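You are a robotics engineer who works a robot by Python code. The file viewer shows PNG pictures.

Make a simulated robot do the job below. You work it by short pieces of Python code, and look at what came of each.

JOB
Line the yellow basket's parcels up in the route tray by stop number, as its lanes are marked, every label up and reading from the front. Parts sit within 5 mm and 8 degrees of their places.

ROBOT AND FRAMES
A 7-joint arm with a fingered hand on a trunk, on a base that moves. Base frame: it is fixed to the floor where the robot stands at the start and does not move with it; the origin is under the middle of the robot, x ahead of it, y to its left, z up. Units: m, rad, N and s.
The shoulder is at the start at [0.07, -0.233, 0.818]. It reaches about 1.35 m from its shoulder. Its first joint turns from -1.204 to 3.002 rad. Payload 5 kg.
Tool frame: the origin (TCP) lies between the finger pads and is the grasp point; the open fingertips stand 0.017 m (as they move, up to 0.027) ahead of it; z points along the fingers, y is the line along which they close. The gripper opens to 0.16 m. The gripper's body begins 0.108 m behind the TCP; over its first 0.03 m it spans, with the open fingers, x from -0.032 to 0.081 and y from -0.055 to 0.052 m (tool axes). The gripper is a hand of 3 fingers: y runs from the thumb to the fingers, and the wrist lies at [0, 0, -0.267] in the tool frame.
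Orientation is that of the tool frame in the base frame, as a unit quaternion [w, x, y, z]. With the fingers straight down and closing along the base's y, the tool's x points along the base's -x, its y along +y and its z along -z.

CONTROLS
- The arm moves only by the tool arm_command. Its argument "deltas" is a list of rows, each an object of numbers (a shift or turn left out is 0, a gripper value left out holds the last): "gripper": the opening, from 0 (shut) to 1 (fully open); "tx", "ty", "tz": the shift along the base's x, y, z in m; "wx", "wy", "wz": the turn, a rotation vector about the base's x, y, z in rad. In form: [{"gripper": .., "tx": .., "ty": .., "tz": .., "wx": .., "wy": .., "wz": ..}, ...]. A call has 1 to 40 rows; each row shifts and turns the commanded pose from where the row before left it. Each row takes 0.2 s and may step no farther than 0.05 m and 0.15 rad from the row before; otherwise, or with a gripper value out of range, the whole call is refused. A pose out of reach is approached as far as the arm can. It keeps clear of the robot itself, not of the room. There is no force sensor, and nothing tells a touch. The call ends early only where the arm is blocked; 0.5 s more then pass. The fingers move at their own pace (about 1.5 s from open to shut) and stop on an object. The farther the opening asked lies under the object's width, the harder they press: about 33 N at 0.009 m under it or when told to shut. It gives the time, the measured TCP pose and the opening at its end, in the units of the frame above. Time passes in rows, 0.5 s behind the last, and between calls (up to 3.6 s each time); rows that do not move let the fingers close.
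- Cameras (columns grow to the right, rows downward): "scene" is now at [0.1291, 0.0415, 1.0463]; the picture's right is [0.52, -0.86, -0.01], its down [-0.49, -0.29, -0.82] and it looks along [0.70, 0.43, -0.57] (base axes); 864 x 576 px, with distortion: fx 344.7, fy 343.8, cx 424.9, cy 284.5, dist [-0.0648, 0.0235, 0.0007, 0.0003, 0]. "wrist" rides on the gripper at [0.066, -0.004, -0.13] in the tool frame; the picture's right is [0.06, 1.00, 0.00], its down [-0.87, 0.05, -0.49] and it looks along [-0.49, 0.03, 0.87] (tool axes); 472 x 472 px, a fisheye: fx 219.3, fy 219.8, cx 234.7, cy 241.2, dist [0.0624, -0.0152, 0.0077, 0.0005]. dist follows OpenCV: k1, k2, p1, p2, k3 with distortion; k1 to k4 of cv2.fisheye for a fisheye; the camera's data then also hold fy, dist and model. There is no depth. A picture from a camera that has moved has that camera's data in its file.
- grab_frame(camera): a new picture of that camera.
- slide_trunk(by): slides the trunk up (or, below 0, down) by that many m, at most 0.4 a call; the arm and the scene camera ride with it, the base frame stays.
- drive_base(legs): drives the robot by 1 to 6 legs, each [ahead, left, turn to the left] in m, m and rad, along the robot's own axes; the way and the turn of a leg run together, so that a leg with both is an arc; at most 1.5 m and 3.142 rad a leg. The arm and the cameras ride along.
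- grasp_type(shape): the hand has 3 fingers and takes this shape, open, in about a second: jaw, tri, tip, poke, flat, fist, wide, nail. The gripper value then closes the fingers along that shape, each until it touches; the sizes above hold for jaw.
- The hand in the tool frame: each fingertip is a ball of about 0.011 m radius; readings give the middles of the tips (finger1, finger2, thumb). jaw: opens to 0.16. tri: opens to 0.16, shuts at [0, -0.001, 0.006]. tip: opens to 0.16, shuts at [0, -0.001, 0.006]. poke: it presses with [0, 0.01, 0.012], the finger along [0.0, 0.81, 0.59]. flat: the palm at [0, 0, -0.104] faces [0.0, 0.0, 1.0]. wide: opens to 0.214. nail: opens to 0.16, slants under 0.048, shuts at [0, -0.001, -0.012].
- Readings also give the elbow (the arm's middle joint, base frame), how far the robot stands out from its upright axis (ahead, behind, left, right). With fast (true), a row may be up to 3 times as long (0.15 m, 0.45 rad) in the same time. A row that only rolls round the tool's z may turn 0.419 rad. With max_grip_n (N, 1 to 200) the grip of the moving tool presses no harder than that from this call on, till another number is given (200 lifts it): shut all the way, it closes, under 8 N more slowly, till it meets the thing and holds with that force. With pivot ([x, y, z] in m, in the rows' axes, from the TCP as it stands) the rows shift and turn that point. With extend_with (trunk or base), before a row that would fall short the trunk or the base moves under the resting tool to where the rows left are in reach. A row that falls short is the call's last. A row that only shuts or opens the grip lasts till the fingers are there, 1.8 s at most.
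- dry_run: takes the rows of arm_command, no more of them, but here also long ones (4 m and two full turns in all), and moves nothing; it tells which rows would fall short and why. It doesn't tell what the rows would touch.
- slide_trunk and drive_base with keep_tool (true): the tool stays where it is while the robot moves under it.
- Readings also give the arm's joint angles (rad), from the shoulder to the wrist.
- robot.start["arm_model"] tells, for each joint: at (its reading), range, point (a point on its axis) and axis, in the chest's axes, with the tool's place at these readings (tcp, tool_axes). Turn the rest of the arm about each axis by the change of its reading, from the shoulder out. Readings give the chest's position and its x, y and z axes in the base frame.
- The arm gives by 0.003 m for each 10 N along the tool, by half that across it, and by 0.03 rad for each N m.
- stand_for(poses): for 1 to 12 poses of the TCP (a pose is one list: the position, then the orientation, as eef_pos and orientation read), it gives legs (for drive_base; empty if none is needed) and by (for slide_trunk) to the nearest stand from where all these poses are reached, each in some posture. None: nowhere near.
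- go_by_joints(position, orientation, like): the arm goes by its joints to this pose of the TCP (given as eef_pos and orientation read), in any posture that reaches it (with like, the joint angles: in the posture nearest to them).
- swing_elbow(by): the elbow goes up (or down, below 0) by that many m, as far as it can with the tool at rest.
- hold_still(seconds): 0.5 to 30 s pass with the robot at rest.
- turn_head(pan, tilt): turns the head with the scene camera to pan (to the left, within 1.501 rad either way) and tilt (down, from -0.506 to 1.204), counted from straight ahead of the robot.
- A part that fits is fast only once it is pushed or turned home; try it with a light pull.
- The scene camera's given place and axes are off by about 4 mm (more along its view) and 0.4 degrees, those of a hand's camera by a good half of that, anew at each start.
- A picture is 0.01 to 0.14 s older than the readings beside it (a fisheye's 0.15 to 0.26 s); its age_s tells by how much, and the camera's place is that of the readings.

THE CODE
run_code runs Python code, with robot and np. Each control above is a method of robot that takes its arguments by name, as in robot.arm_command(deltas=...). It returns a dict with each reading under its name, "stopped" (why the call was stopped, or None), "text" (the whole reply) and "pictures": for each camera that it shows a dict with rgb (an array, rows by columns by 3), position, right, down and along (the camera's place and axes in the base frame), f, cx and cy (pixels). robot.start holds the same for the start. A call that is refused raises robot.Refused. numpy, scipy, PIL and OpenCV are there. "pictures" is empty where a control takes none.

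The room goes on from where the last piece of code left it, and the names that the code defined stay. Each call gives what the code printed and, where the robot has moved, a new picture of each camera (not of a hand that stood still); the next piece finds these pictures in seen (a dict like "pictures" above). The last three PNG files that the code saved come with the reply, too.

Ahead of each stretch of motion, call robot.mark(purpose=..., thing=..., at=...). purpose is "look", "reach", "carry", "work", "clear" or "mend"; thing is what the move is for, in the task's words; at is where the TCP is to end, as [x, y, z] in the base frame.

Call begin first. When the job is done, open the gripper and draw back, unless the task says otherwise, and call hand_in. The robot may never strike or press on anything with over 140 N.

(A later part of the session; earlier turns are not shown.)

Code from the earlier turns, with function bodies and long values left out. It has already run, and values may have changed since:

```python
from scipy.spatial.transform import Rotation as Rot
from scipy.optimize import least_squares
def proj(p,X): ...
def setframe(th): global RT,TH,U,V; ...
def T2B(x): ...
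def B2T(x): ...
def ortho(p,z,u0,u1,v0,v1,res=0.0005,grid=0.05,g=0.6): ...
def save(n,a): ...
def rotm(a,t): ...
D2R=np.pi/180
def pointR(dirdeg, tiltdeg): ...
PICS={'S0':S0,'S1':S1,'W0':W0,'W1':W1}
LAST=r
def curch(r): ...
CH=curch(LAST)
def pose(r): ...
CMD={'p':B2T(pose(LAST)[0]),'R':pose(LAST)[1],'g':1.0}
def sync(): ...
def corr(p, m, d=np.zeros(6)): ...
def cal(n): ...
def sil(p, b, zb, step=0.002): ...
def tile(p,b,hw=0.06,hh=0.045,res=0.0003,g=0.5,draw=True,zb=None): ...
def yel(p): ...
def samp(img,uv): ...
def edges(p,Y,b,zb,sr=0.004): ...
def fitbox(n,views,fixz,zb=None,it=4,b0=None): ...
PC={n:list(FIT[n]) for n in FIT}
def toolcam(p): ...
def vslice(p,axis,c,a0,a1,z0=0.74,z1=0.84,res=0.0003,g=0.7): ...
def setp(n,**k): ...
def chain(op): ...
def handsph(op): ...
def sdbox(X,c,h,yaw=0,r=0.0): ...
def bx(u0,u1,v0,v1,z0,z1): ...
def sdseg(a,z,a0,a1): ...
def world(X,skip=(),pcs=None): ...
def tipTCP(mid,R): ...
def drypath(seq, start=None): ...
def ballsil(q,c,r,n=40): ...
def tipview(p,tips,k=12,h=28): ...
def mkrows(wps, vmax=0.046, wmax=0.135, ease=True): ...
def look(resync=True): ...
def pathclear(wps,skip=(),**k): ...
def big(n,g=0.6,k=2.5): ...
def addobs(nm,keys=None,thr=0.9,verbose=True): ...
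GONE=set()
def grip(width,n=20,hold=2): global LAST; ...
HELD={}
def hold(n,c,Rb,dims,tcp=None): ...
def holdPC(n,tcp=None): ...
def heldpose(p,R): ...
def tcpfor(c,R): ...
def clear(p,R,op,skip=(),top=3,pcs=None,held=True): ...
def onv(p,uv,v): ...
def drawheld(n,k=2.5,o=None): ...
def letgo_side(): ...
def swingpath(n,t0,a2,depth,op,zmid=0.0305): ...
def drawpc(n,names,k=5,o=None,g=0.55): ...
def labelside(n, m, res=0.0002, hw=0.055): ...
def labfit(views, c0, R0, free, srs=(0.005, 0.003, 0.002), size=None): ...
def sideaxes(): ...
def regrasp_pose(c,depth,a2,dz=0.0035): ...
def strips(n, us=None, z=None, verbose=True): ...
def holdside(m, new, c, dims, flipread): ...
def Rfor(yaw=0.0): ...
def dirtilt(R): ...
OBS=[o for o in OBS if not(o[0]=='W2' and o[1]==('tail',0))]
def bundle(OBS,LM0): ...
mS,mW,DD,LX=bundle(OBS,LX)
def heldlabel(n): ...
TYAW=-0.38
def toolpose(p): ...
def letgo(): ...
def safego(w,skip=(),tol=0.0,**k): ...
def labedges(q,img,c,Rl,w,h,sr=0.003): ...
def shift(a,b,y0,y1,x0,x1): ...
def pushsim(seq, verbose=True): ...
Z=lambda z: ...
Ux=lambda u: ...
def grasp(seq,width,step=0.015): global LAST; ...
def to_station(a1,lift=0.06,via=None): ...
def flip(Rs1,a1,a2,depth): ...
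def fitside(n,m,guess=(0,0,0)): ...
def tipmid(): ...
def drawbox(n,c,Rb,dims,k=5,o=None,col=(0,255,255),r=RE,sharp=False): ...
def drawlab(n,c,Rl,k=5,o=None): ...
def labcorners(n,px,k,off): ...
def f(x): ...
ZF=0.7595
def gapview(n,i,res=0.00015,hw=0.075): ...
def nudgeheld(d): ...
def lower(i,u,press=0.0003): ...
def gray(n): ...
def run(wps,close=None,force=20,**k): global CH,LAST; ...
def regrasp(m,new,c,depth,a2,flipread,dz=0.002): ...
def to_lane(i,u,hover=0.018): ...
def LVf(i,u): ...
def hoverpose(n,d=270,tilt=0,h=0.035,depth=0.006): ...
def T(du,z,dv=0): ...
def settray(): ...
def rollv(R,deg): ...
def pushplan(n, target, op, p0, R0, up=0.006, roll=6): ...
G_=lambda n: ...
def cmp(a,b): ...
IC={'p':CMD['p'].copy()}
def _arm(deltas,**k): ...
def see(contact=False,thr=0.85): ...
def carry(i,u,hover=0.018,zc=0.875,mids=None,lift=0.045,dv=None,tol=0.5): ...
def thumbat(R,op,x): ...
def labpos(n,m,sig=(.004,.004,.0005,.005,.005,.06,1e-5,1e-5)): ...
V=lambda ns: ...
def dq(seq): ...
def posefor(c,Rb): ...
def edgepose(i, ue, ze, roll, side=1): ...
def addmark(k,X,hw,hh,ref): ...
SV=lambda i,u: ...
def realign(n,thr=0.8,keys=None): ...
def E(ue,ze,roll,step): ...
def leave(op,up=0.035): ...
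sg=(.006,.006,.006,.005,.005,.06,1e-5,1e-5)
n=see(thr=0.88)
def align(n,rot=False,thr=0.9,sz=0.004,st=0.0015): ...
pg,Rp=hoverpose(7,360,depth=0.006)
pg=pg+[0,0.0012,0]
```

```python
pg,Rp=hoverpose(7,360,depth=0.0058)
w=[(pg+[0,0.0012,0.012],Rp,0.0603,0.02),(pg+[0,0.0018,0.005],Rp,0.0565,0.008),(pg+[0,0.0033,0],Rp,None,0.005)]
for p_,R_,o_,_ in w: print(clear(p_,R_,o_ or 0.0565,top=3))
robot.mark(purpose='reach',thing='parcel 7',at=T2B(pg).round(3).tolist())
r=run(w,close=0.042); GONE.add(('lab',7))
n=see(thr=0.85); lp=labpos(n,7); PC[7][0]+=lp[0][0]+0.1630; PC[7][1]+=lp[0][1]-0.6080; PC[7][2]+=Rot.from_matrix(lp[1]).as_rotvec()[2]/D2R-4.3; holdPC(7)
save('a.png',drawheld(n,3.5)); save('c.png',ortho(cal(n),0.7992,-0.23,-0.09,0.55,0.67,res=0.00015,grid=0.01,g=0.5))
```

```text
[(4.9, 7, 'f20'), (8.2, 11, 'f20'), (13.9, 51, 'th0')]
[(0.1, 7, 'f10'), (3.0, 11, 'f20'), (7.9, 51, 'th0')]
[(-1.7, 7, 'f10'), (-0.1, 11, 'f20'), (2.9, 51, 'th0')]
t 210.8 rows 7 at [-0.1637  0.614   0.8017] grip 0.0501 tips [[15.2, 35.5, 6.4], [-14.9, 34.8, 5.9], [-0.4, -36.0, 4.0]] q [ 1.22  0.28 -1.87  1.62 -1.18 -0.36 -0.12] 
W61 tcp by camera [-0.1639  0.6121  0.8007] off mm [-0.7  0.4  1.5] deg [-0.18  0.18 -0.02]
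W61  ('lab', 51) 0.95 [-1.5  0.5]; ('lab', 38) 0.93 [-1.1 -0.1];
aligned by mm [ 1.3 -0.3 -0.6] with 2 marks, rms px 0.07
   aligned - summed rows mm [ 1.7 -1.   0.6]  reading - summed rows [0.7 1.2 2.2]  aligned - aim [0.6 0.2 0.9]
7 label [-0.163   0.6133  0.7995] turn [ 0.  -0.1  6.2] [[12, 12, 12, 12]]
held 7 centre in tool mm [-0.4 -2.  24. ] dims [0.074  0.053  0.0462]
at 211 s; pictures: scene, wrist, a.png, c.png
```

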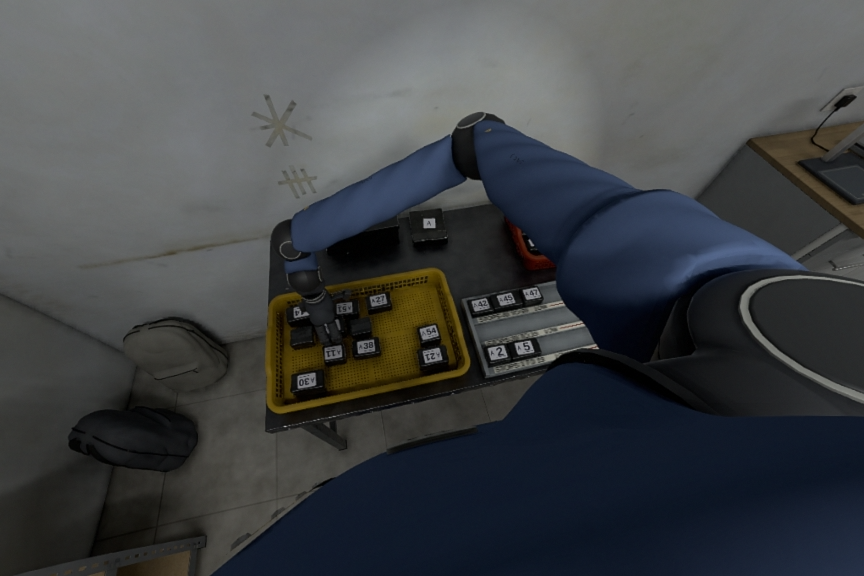

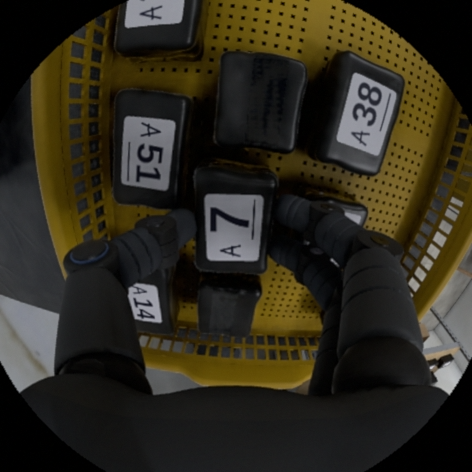

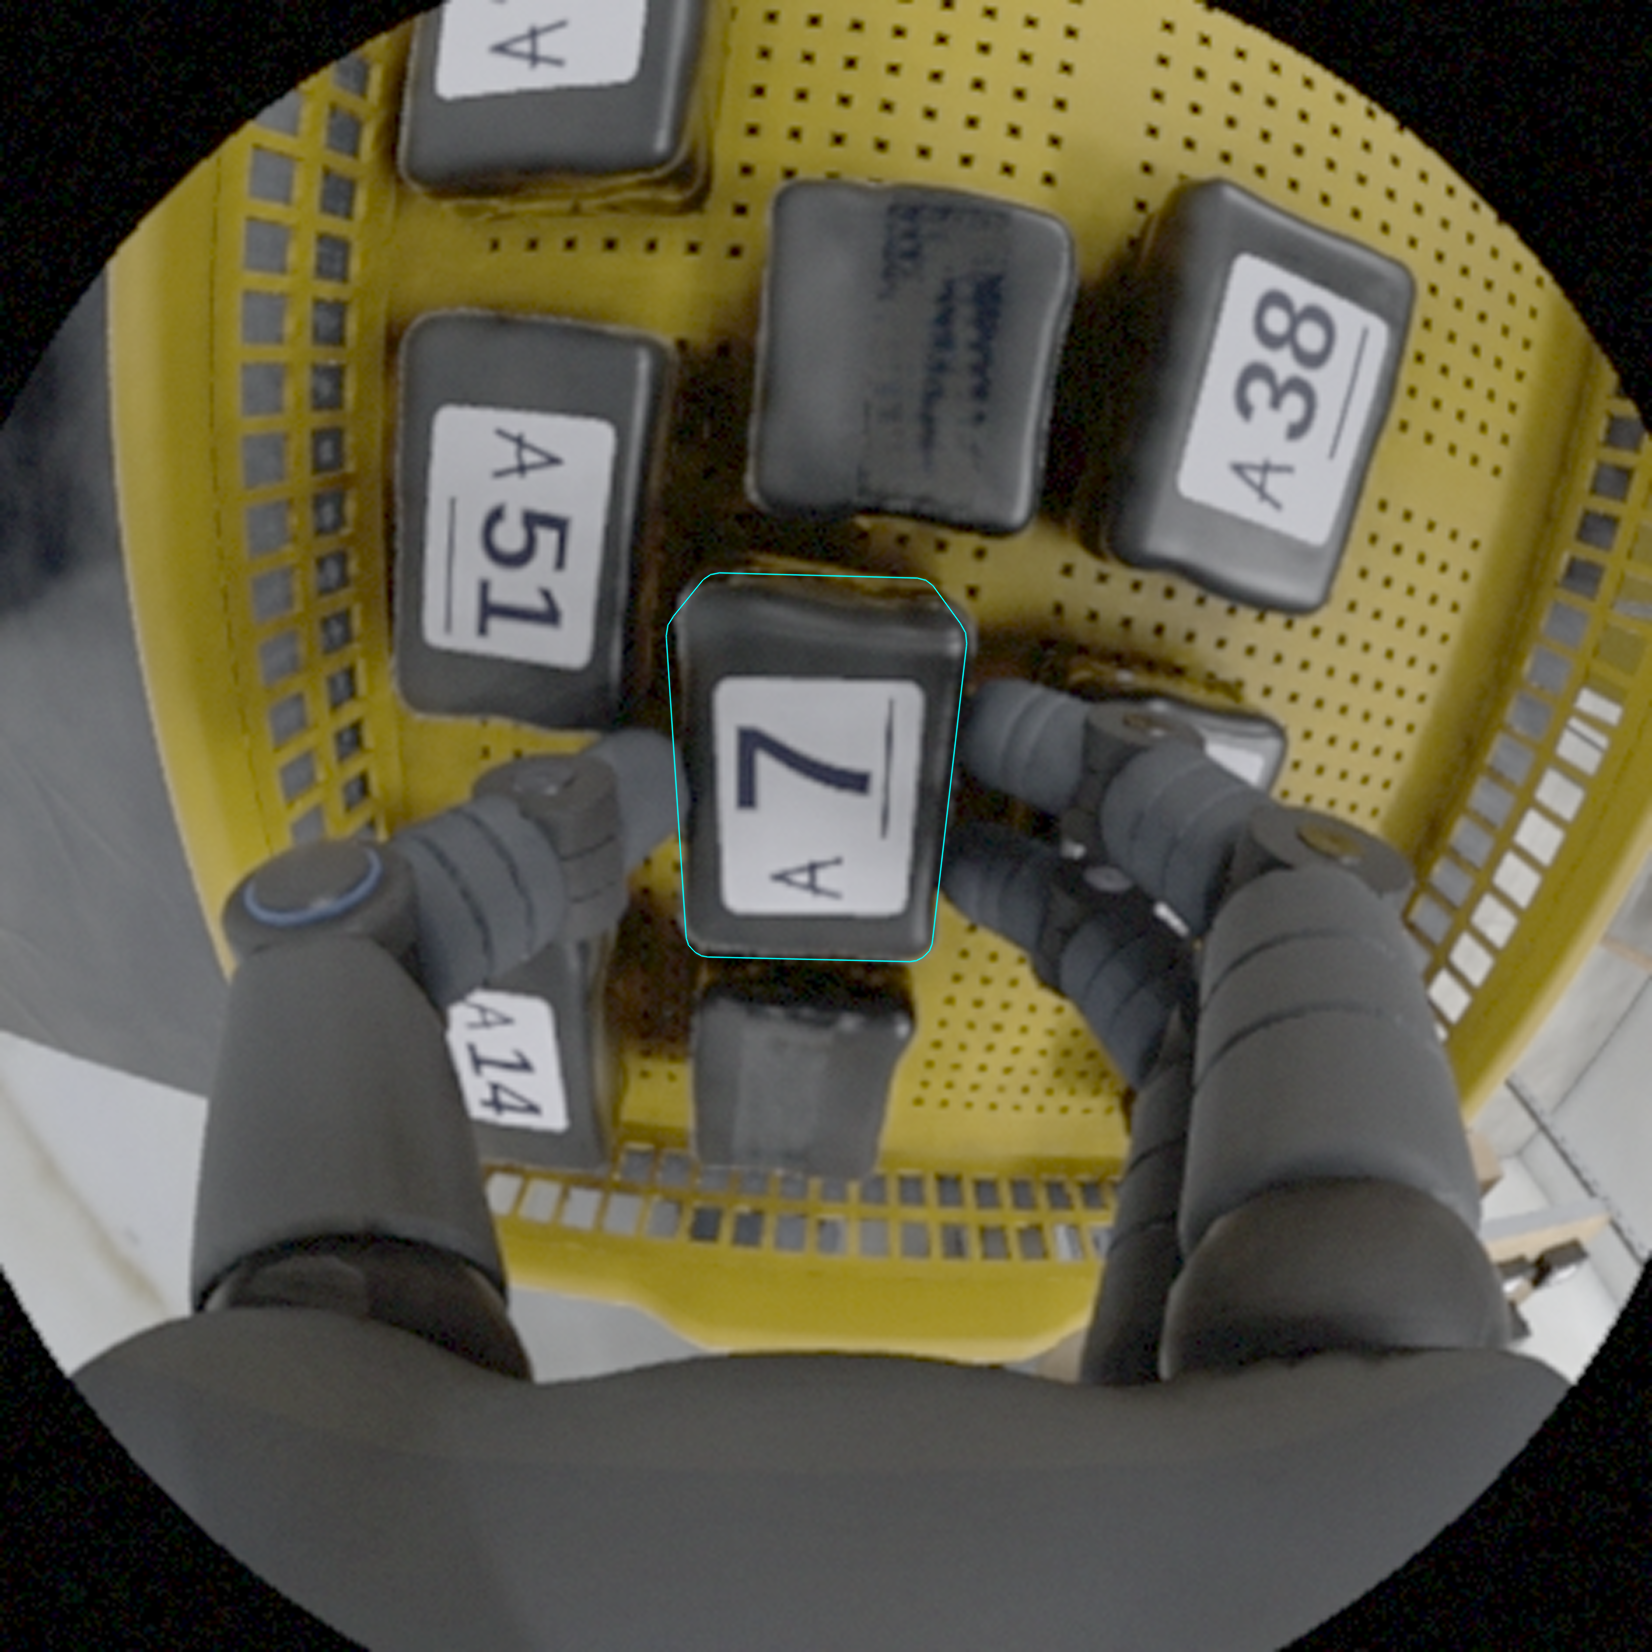

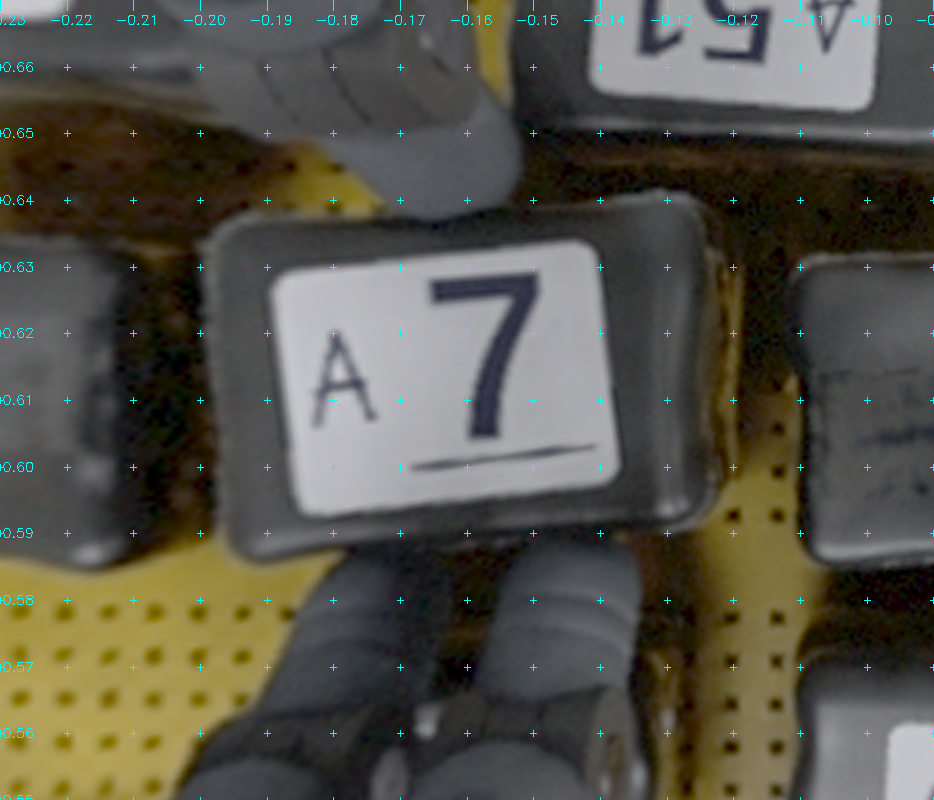

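```python
HELD['R']=(RT.T@CMD['R']).T@rotm([0,0,1],4.3*D2R)
_hs=handsph
def handsph(op): P,r,t=_hs(op); return P-[0,0.001,0],r,t
def hoverpose(n,d=270,tilt=0,h=0.035,depth=0.006):
    b=PC[n]; R=pointR(d+b[2],tilt); return tipTCP([b[0],b[1],b[5]-depth],R)+0.001*B2T(R[:,1]),R
def go(wps,check=True,only=False,rest=1,**k):
    global LAST,CH
    kw={a:k.pop(a) for a in ('max_grip_n',) if a in k}
    rows,path=mkrows(wps,**k); rows+=[{}]*rest
    assert len(rows)<=40,len(rows)
    t=robot.dry_run(deltas=rows)['text'].split('\nfingertips')[0]
    if only: return t
    if 'every row' not in t: raise RuntimeError(t)
    r=robot.arm_command(deltas=rows,**kw); LAST=r; CH=curch(r)
    CMD.update(p=path[-1][0],R=path[-1][1],g=path[-1][2])
    pm,Rm=pose(r); e=B2T(pm)-CMD['p']; er=B2T(Rot.from_matrix(Rm@CMD['R'].T).as_rotvec())
    print('t',r['clock'],'rows',len(rows),'at',B2T(pm).round(4),'err mm',(e*1000).round(1),'deg',(er/D2R).round(1),'grip',r['grip_width'],'q',np.round(r['joint angles'],2),'elbow',B2T(r['elbow']).round(2),'STOP %s'%r['stopped'] if r['stopped'] else '')
    if r['stopped']: print(r['text'])
    return r
def see(contact=False,thr=0.82):
    sv=dict(CMD); n=look(); addobs(n,thr=thr,verbose=False); align(n); t=toolpose(n)[0]
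    print('   aligned - summed rows mm',((t-IC['p'])*1000).round(1),' reading - summed rows',((B2T(pose(LAST)[0])-IC['p'])*1000).round(1),' aligned - aim',((t-sv['p'])*1000).round(1))
    if contact: CMD.update(sv)
    return n
n=carry(0,0.461,zc=0.885,lift=0.055,hover=0.019); heldlabel(n); labpos(n,5)
save('a.png',drawpc(n,[5,2,18],k=3.5,o=drawheld(n,3.5))); save('b.png',gapview(n,0,hw=0.11))
```

```text
end pose (np.float64(359.3), np.float64(-0.2)) [0.4614 0.4258 0.8066] fingers there: [(16.6, 'div2', 'th0'), (17.2, 'div1', 'f10'), (27.3, 5, 'f20')]
clear ([(7.3, 'div1', 'held', 18), (7.6, 'div2', 'held', 18), (8.3, 5, 'held', 18), (10.8, 51, 'held', 0)], 19)
t 215.7 rows 20 at [0.4606 0.4275 0.8269] err mm [-0.8  1.7  1.3] deg [0.1 0.2 0.3] grip 0.0484 q [ 1.15  1.51 -2.07  2.15 -0.75 -0.47 -0.92] elbow [0.75 0.28 1.47] 
W62 tcp by camera [0.4585 0.426  0.826 ] off mm [-2.9  0.2  0.4] deg [0.2  0.25 0.23]
aligned by mm [ 2.4 -0.3 -0.8] with 7 marks, rms px 0.6
   aligned - summed rows mm [ 1.2 -1.1  0.2]  reading - summed rows [0.9 0.7 1.9]  aligned - aim [-0.6 -0.1 -0.5]
label at [0.4606 0.4274 0.8242] off model mm [ 2.5 -0.5 -0.9] turn deg [1.  0.5 1.7] [[12, 12, 12, 12]]
5 label [0.3706 0.4296 0.7898] turn [-0.1 -0.  -3.5] [[12, 11, 12, 12]]
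held centre [0.4603 0.4277 0.8012] off lane middle mm -0.0 bottom over divider mm 5.5
at 216 s; pictures: scene, wrist, a.png, b.png
```

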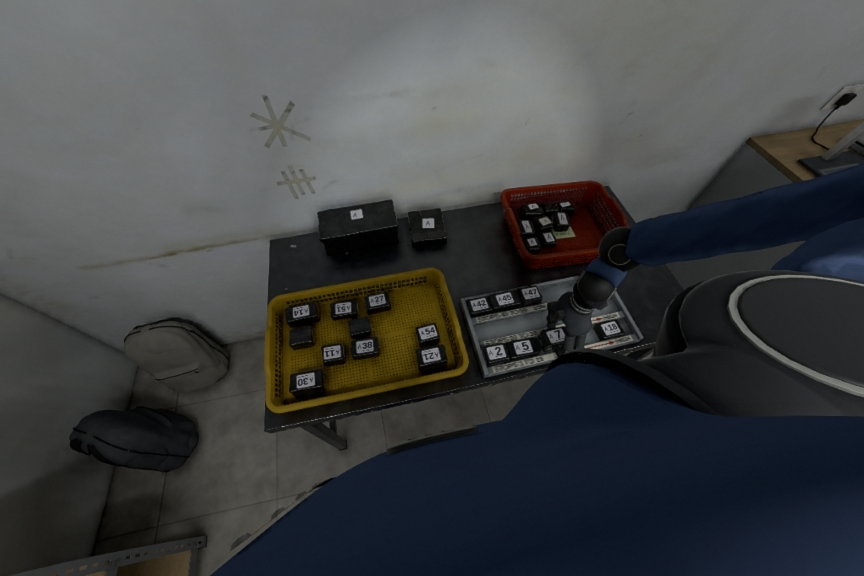

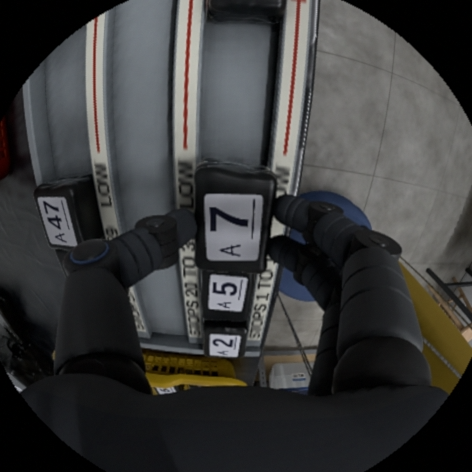

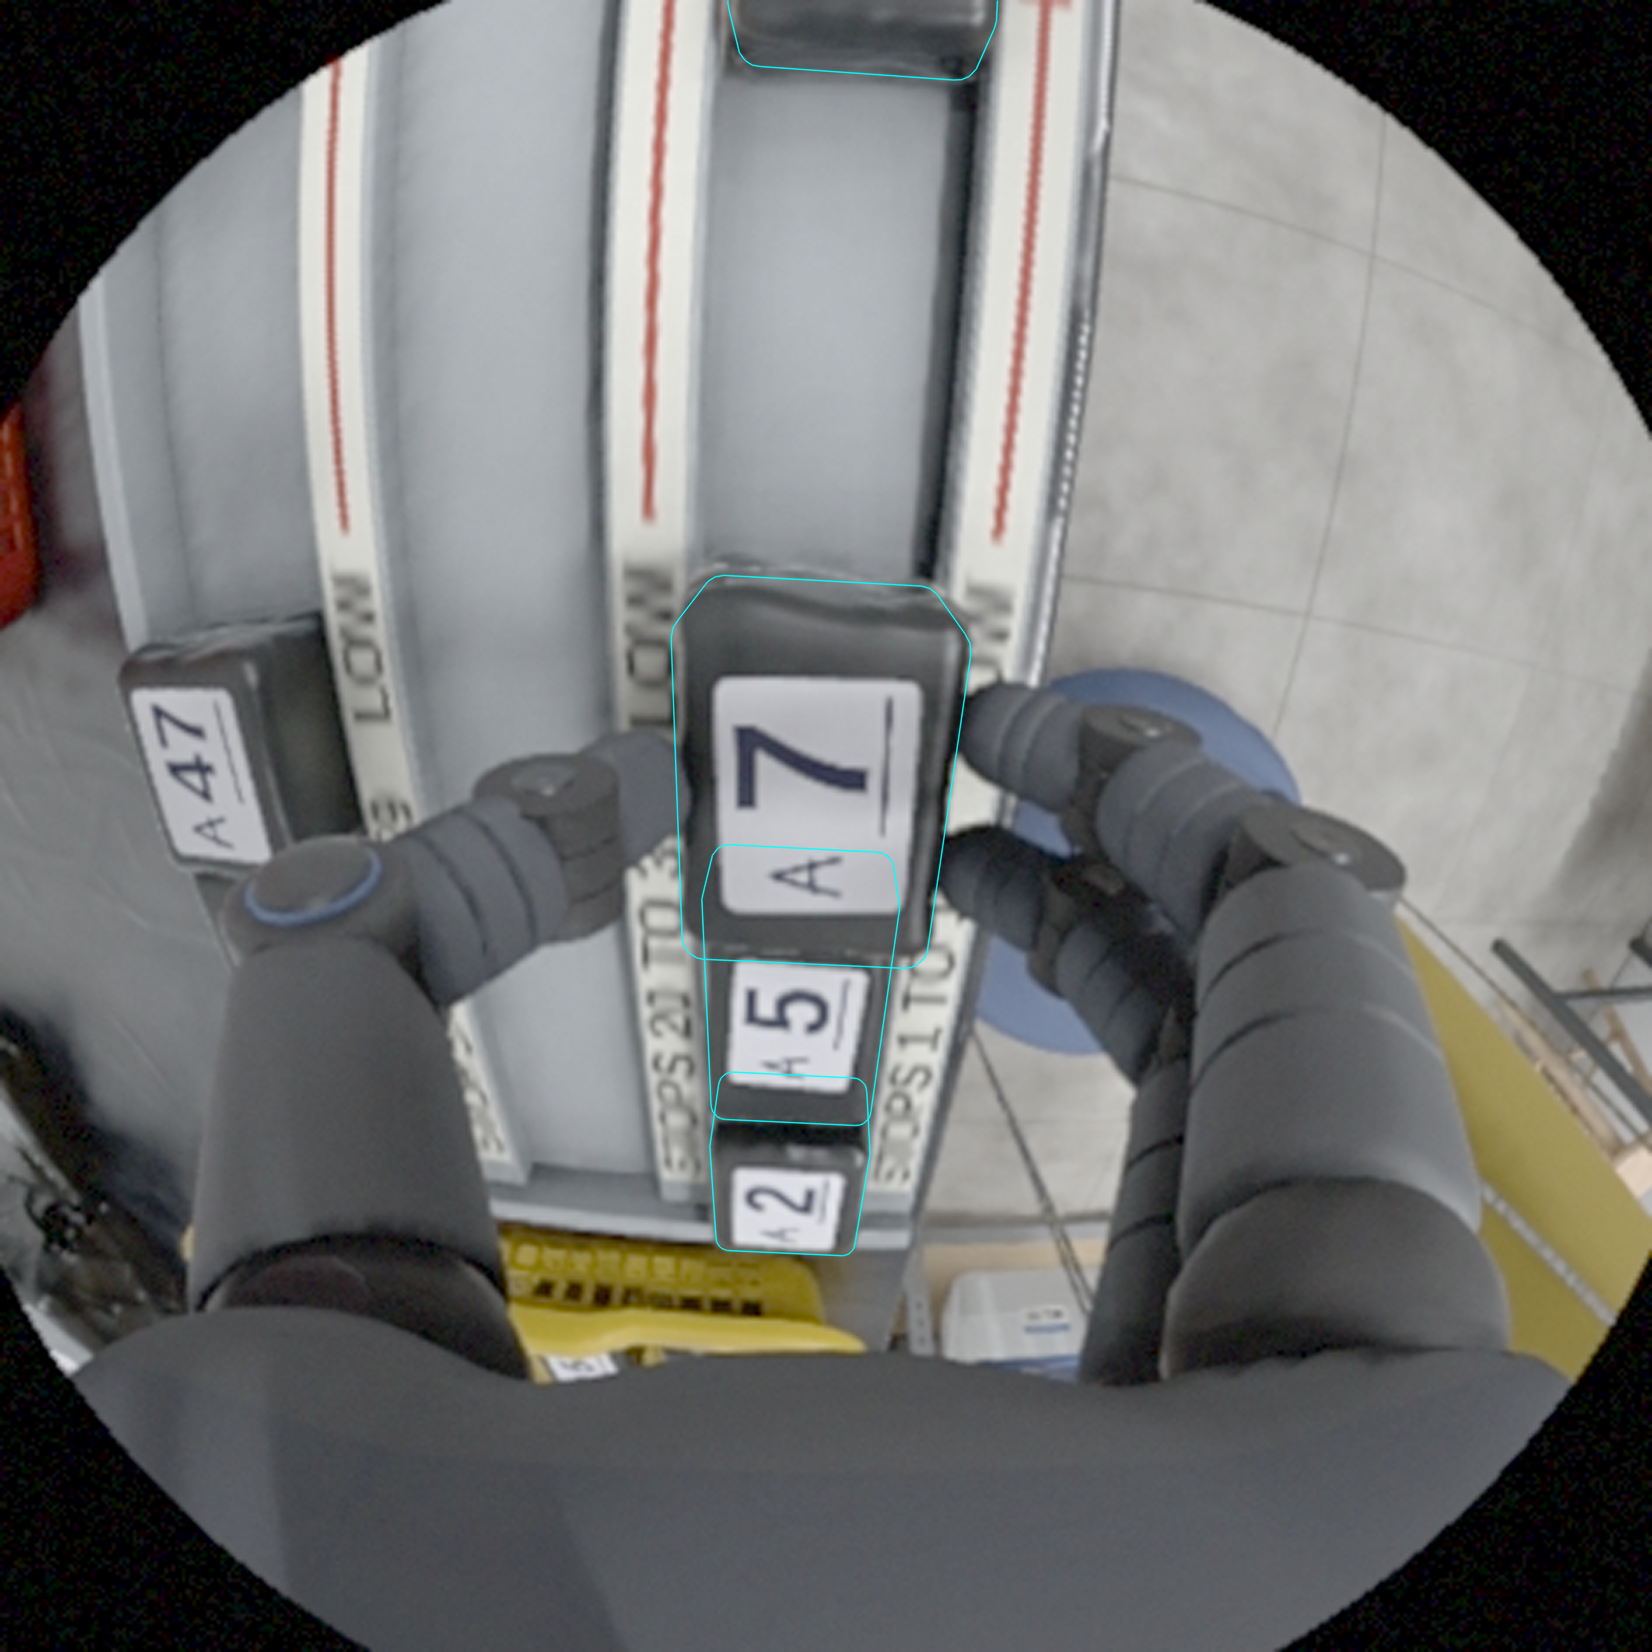

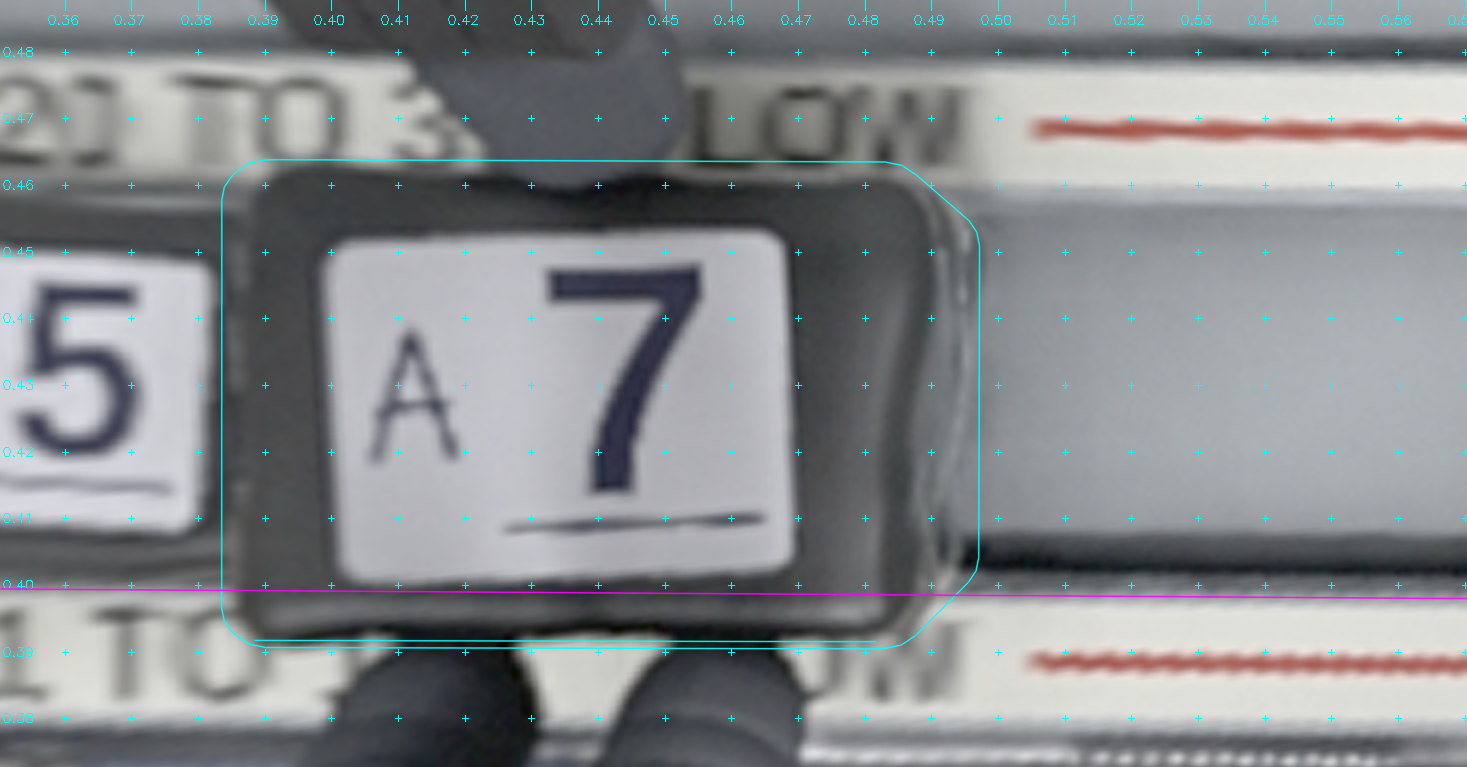

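```python
def at(i,u,ze,dv=0.,step=0.007):
    p,R=posefor([u,LVf(i,u)+dv,ZF+HELD['dims'][2]/2+ze],rotm([0,0,1],TYAW*D2R)); return (p,R,None,step)
w=[at(0,0.460,0.0165,0.0013),None,at(0,0.459,0.0008,0.0013),at(0,0.4455,0.0005,0.0013,0.005),None]
run(w); n=see(contact=True); heldlabel(n); labpos(n,5); labpos(n,2)
save('a.png',drawheld(n,3.5))
```

```text
t 217.6 rows 9 at [0.445  0.4292 0.8072] grip 0.0484 tips [[15.2, 35.5, 6.4], [-14.9, 34.8, 5.9], [-0.4, -36.0, 4.0]] q [ 1.12  1.45 -2.07  2.13 -0.73 -0.5  -0.88] 
W63 tcp by camera [0.4443 0.4279 0.8074] off mm [-1.6  0.7  0.2] deg [-0.05 -0.23 -0.31]
aligned by mm [ 5.6 -0.   0.4] with 7 marks, rms px 0.17
   aligned - summed rows mm [ 5.1 -0.4  0.8]  reading - summed rows [0.3 1.  0.2]  aligned - aim [4.  0.6 0.6]
label at [0.4439 0.4295 0.8068] off model mm [ 0.  -0.3  0.4] turn deg [-0.1 -0.3  1.3] [[0, 0, 11, 11]]
5 label [0.367  0.4296 0.7897] turn [-0.1 -0.2 -3.4] [[12, 11, 12, 12]]
2 label [0.2894 0.4303 0.7982] turn [-0.   0.1 -2.3] [[10, 9, 12, 12]]
at 218 s; pictures: scene, wrist, a.png
```

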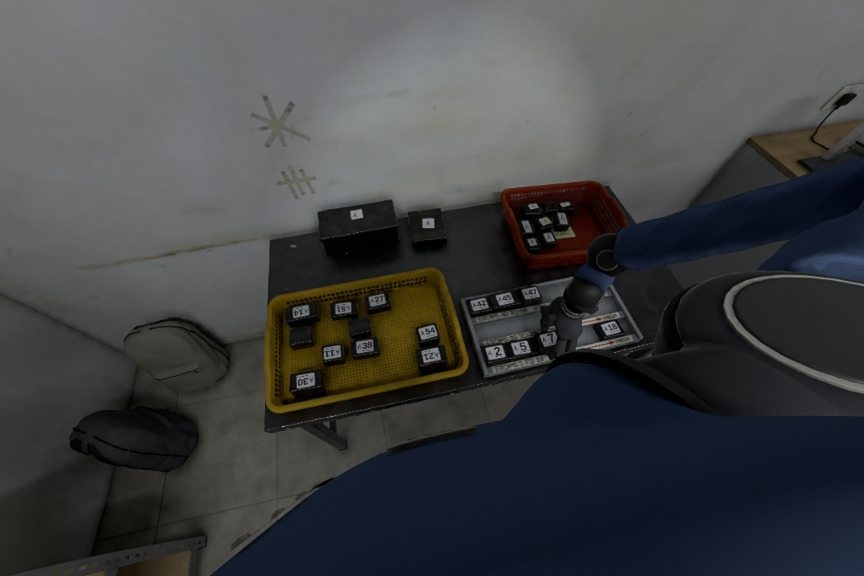

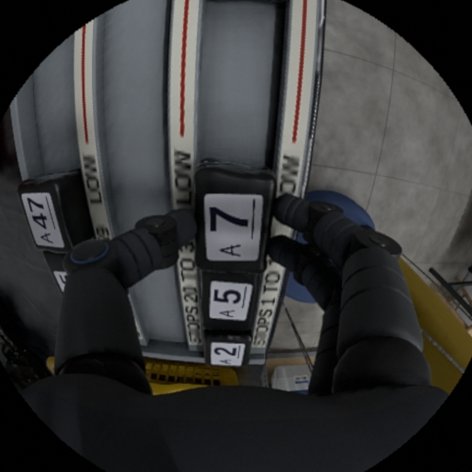

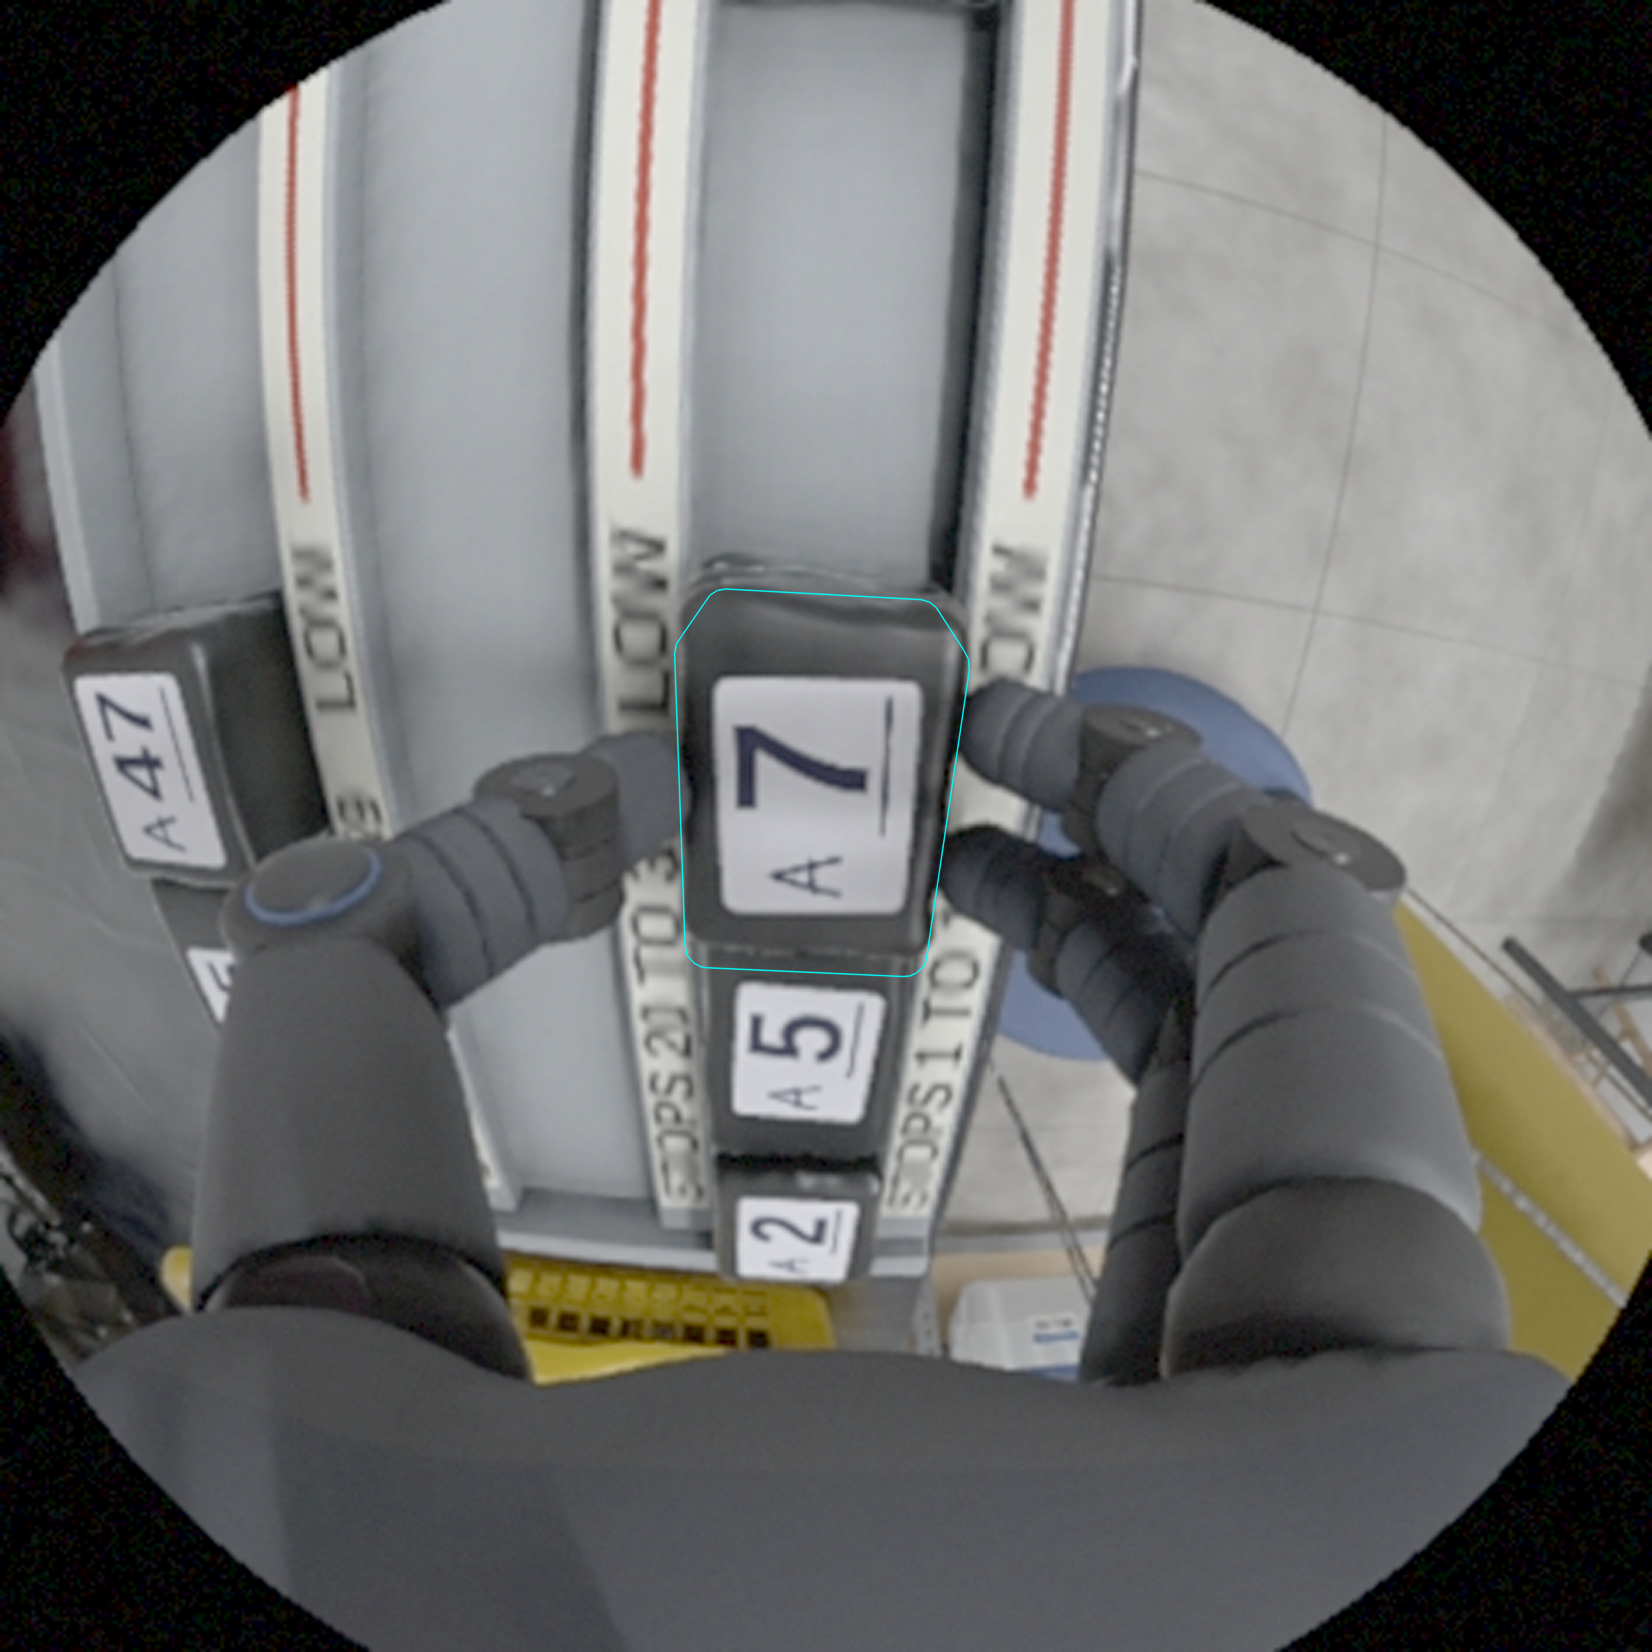

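```python
_see=see
def see(contact=False,thr=0.82,wait=True):
    global LAST
    if wait: LAST=robot.hold_still(seconds=0.5)
    return _see(contact,thr)
n=see(contact=True); print(LAST['clock'],LAST['fingertips']); heldlabel(n); labpos(n,5); labpos(n,2)
save('a.png',ortho(cal(n),0.797,0.23,0.53,0.37,0.49,res=0.0002,grid=0.01,g=0.55))
```

```text
W64 tcp by camera [0.4443 0.428  0.8075] off mm [-1.7  0.7  0.4] deg [-0.05 -0.18 -0.29]
aligned by mm [ 2.8  0.  -0.5] with 7 marks, rms px 0.17
   aligned - summed rows mm [ 2.3 -0.3  0. ]  reading - summed rows [0.2 1.  0.4]  aligned - aim [ 1.2  0.7 -0.1]
218.1 [[0.0152, 0.0355, 0.0064], [-0.0149, 0.0348, 0.0059], [-0.0004, -0.036, 0.004]]
label at [0.4469 0.4297 0.806 ] off model mm [ 3.  -0.2 -0.6] turn deg [0.7 0.1 1.2] [[12, 12, 12, 12]]
5 label [0.3702 0.4293 0.7898] turn [-0.   0.  -3.2] [[0, 2, 11, 11]]
2 label [0.287  0.4303 0.7981] turn [ 0.  -0.  -2.3] [[10, 9, 12, 12]]
at 218 s; pictures: scene, wrist, a.png
```

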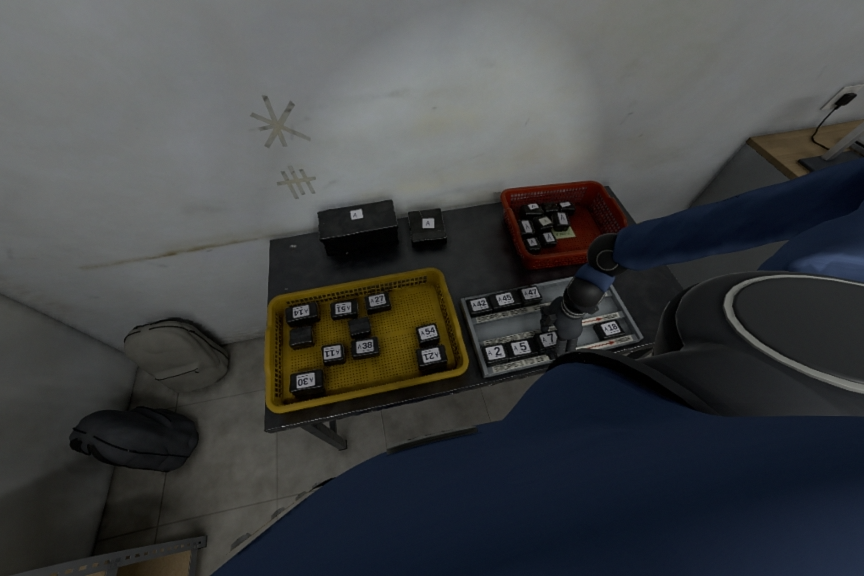

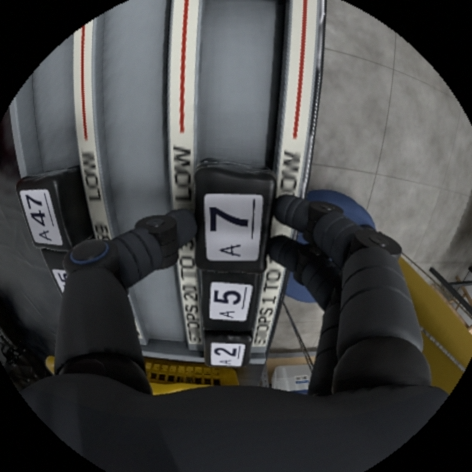

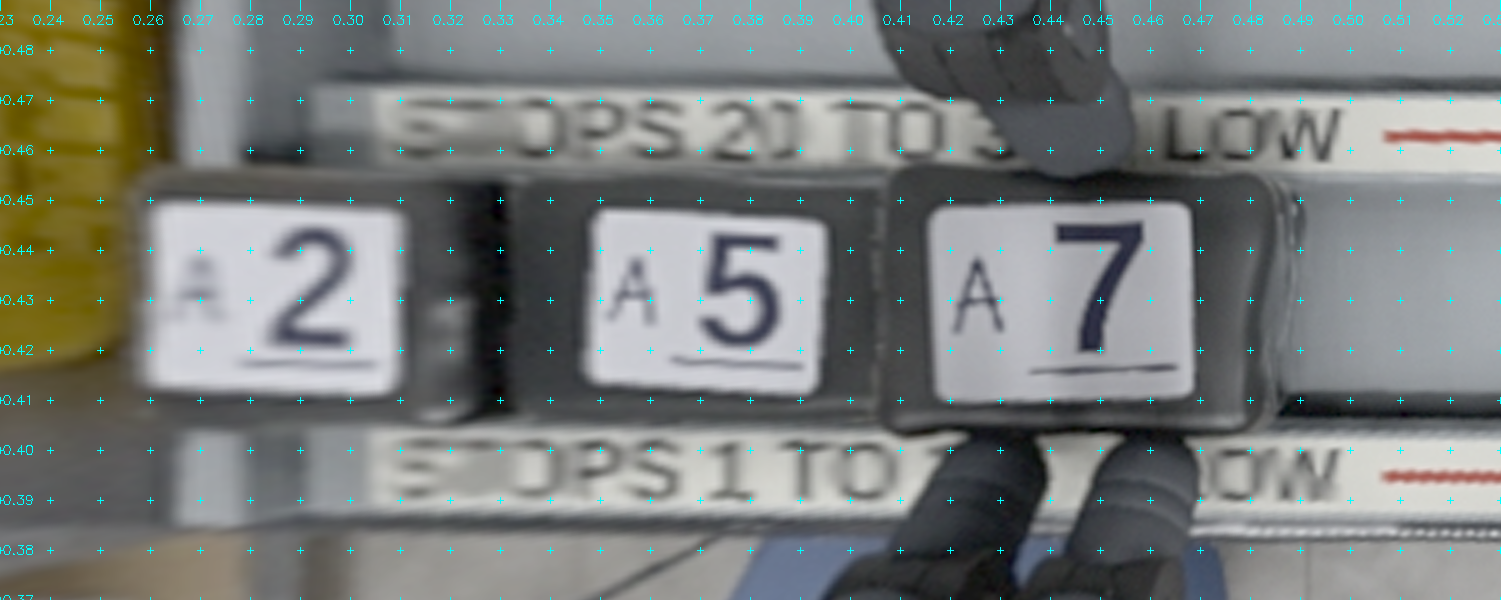

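```python
R0=CMD['R']; leave(0.061); setp(7,u=0.4468,v=0.4296); setp(5,u=0.3647); setp(2,u=0.2865)
def tohover(name,d,op,off0,mids=(),du=(0,0),h=0.03,depth=0.006,tilt=0,up=0.035,tol=0.5,zc=0.875,first=None):
    p0=CMD['p'].copy(); R0=CMD['R']; pg,Rp=hoverpose(name,d,tilt,depth=depth); pg=pg+[du[0],du[1],0]; off=IC['p']+off0-CMD['p']; ph=pg-off+Z(h)
    e=(ph-p0)*[1,1,0]; e/=np.linalg.norm(e); d0,t0=dirtilt(R0); d0+=360*round((d+0.01*np.sign(d-d0)-d0)/360) if mids=='auto' and abs(d-d0)>185 else 0
    a=p0+e*0.035; a[2]=zc; b_=ph-e*0.04; b_[2]=zc-0.003
    if mids==() or mids=='auto':
        rv=Rot.from_matrix(Rp@R0.T).as_rotvec(); Ri=lambda f:Rot.from_rotvec(rv*f).as_matrix()@R0; mids=[(a,Ri(0.06),None),(b_,Ri(0.96),op)]
    w=(first or [(p0+Z(up),R0,None,0.025)])+list(mids)+[(ph+Z(0.018),Rp,op),(ph,Rp,None,0.02)]
    robot.mark(purpose='reach',thing='parcel %s'%name if not str(name).startswith('U') else 'label-down parcel',at=T2B(pg).round(3).tolist())
    safego(w,tol=tol); CMD['p']=CMD['p']+off; return see()
n=tohover(14,450,0.111,np.array([0.0,0.0,0.0]),du=(0.005,0),h=0.036,zc=0.878)
save('a.png',drawpc(n,[11,51,14,'U1','U2'],k=3.5)); save('c.png',ortho(cal(n),0.7953,-0.36,-0.14,0.56,0.76,res=0.0002,grid=0.01,g=0.5))
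```

```text
t 219.1 grip 0.06 tips [[0.0148, 0.041, 0.0066], [-0.015, 0.0415, 0.0069], [-0.0002, -0.0425, 0.0049]] 
clear ([(4.3, 7, 'th0', 0), (16.9, 'rimL', 'th0', 21), (18.6, 'wall', 'th0', 21), (22.5, 14, 'th0', 21)], 22)
t 224.9 rows 23 at [-0.2418  0.6873  0.8313] err mm [-0.5  1.7  0. ] deg [ 0.1  0.3 -0.2] grip 0.1073 q [ 1.35  0.12 -1.96  1.41 -1.12 -0.16 -1.66] elbow [0.14 0.66 1.38] 
W65 tcp by camera [-0.2433  0.6855  0.8314] off mm [-0.8 -1.2  0.3] deg [ 0.16  0.17 -0.14]
aligned by mm [ 1.9  1.8 -1.1] with 4 marks, rms px 0.28
   aligned - summed rows mm [ 1.1  0.6 -0.8]  reading - summed rows [0.8 0.5 0.2]  aligned - aim [ 1.1  0.6 -0.8]
at 225 s; pictures: scene, wrist, a.png, c.png
```

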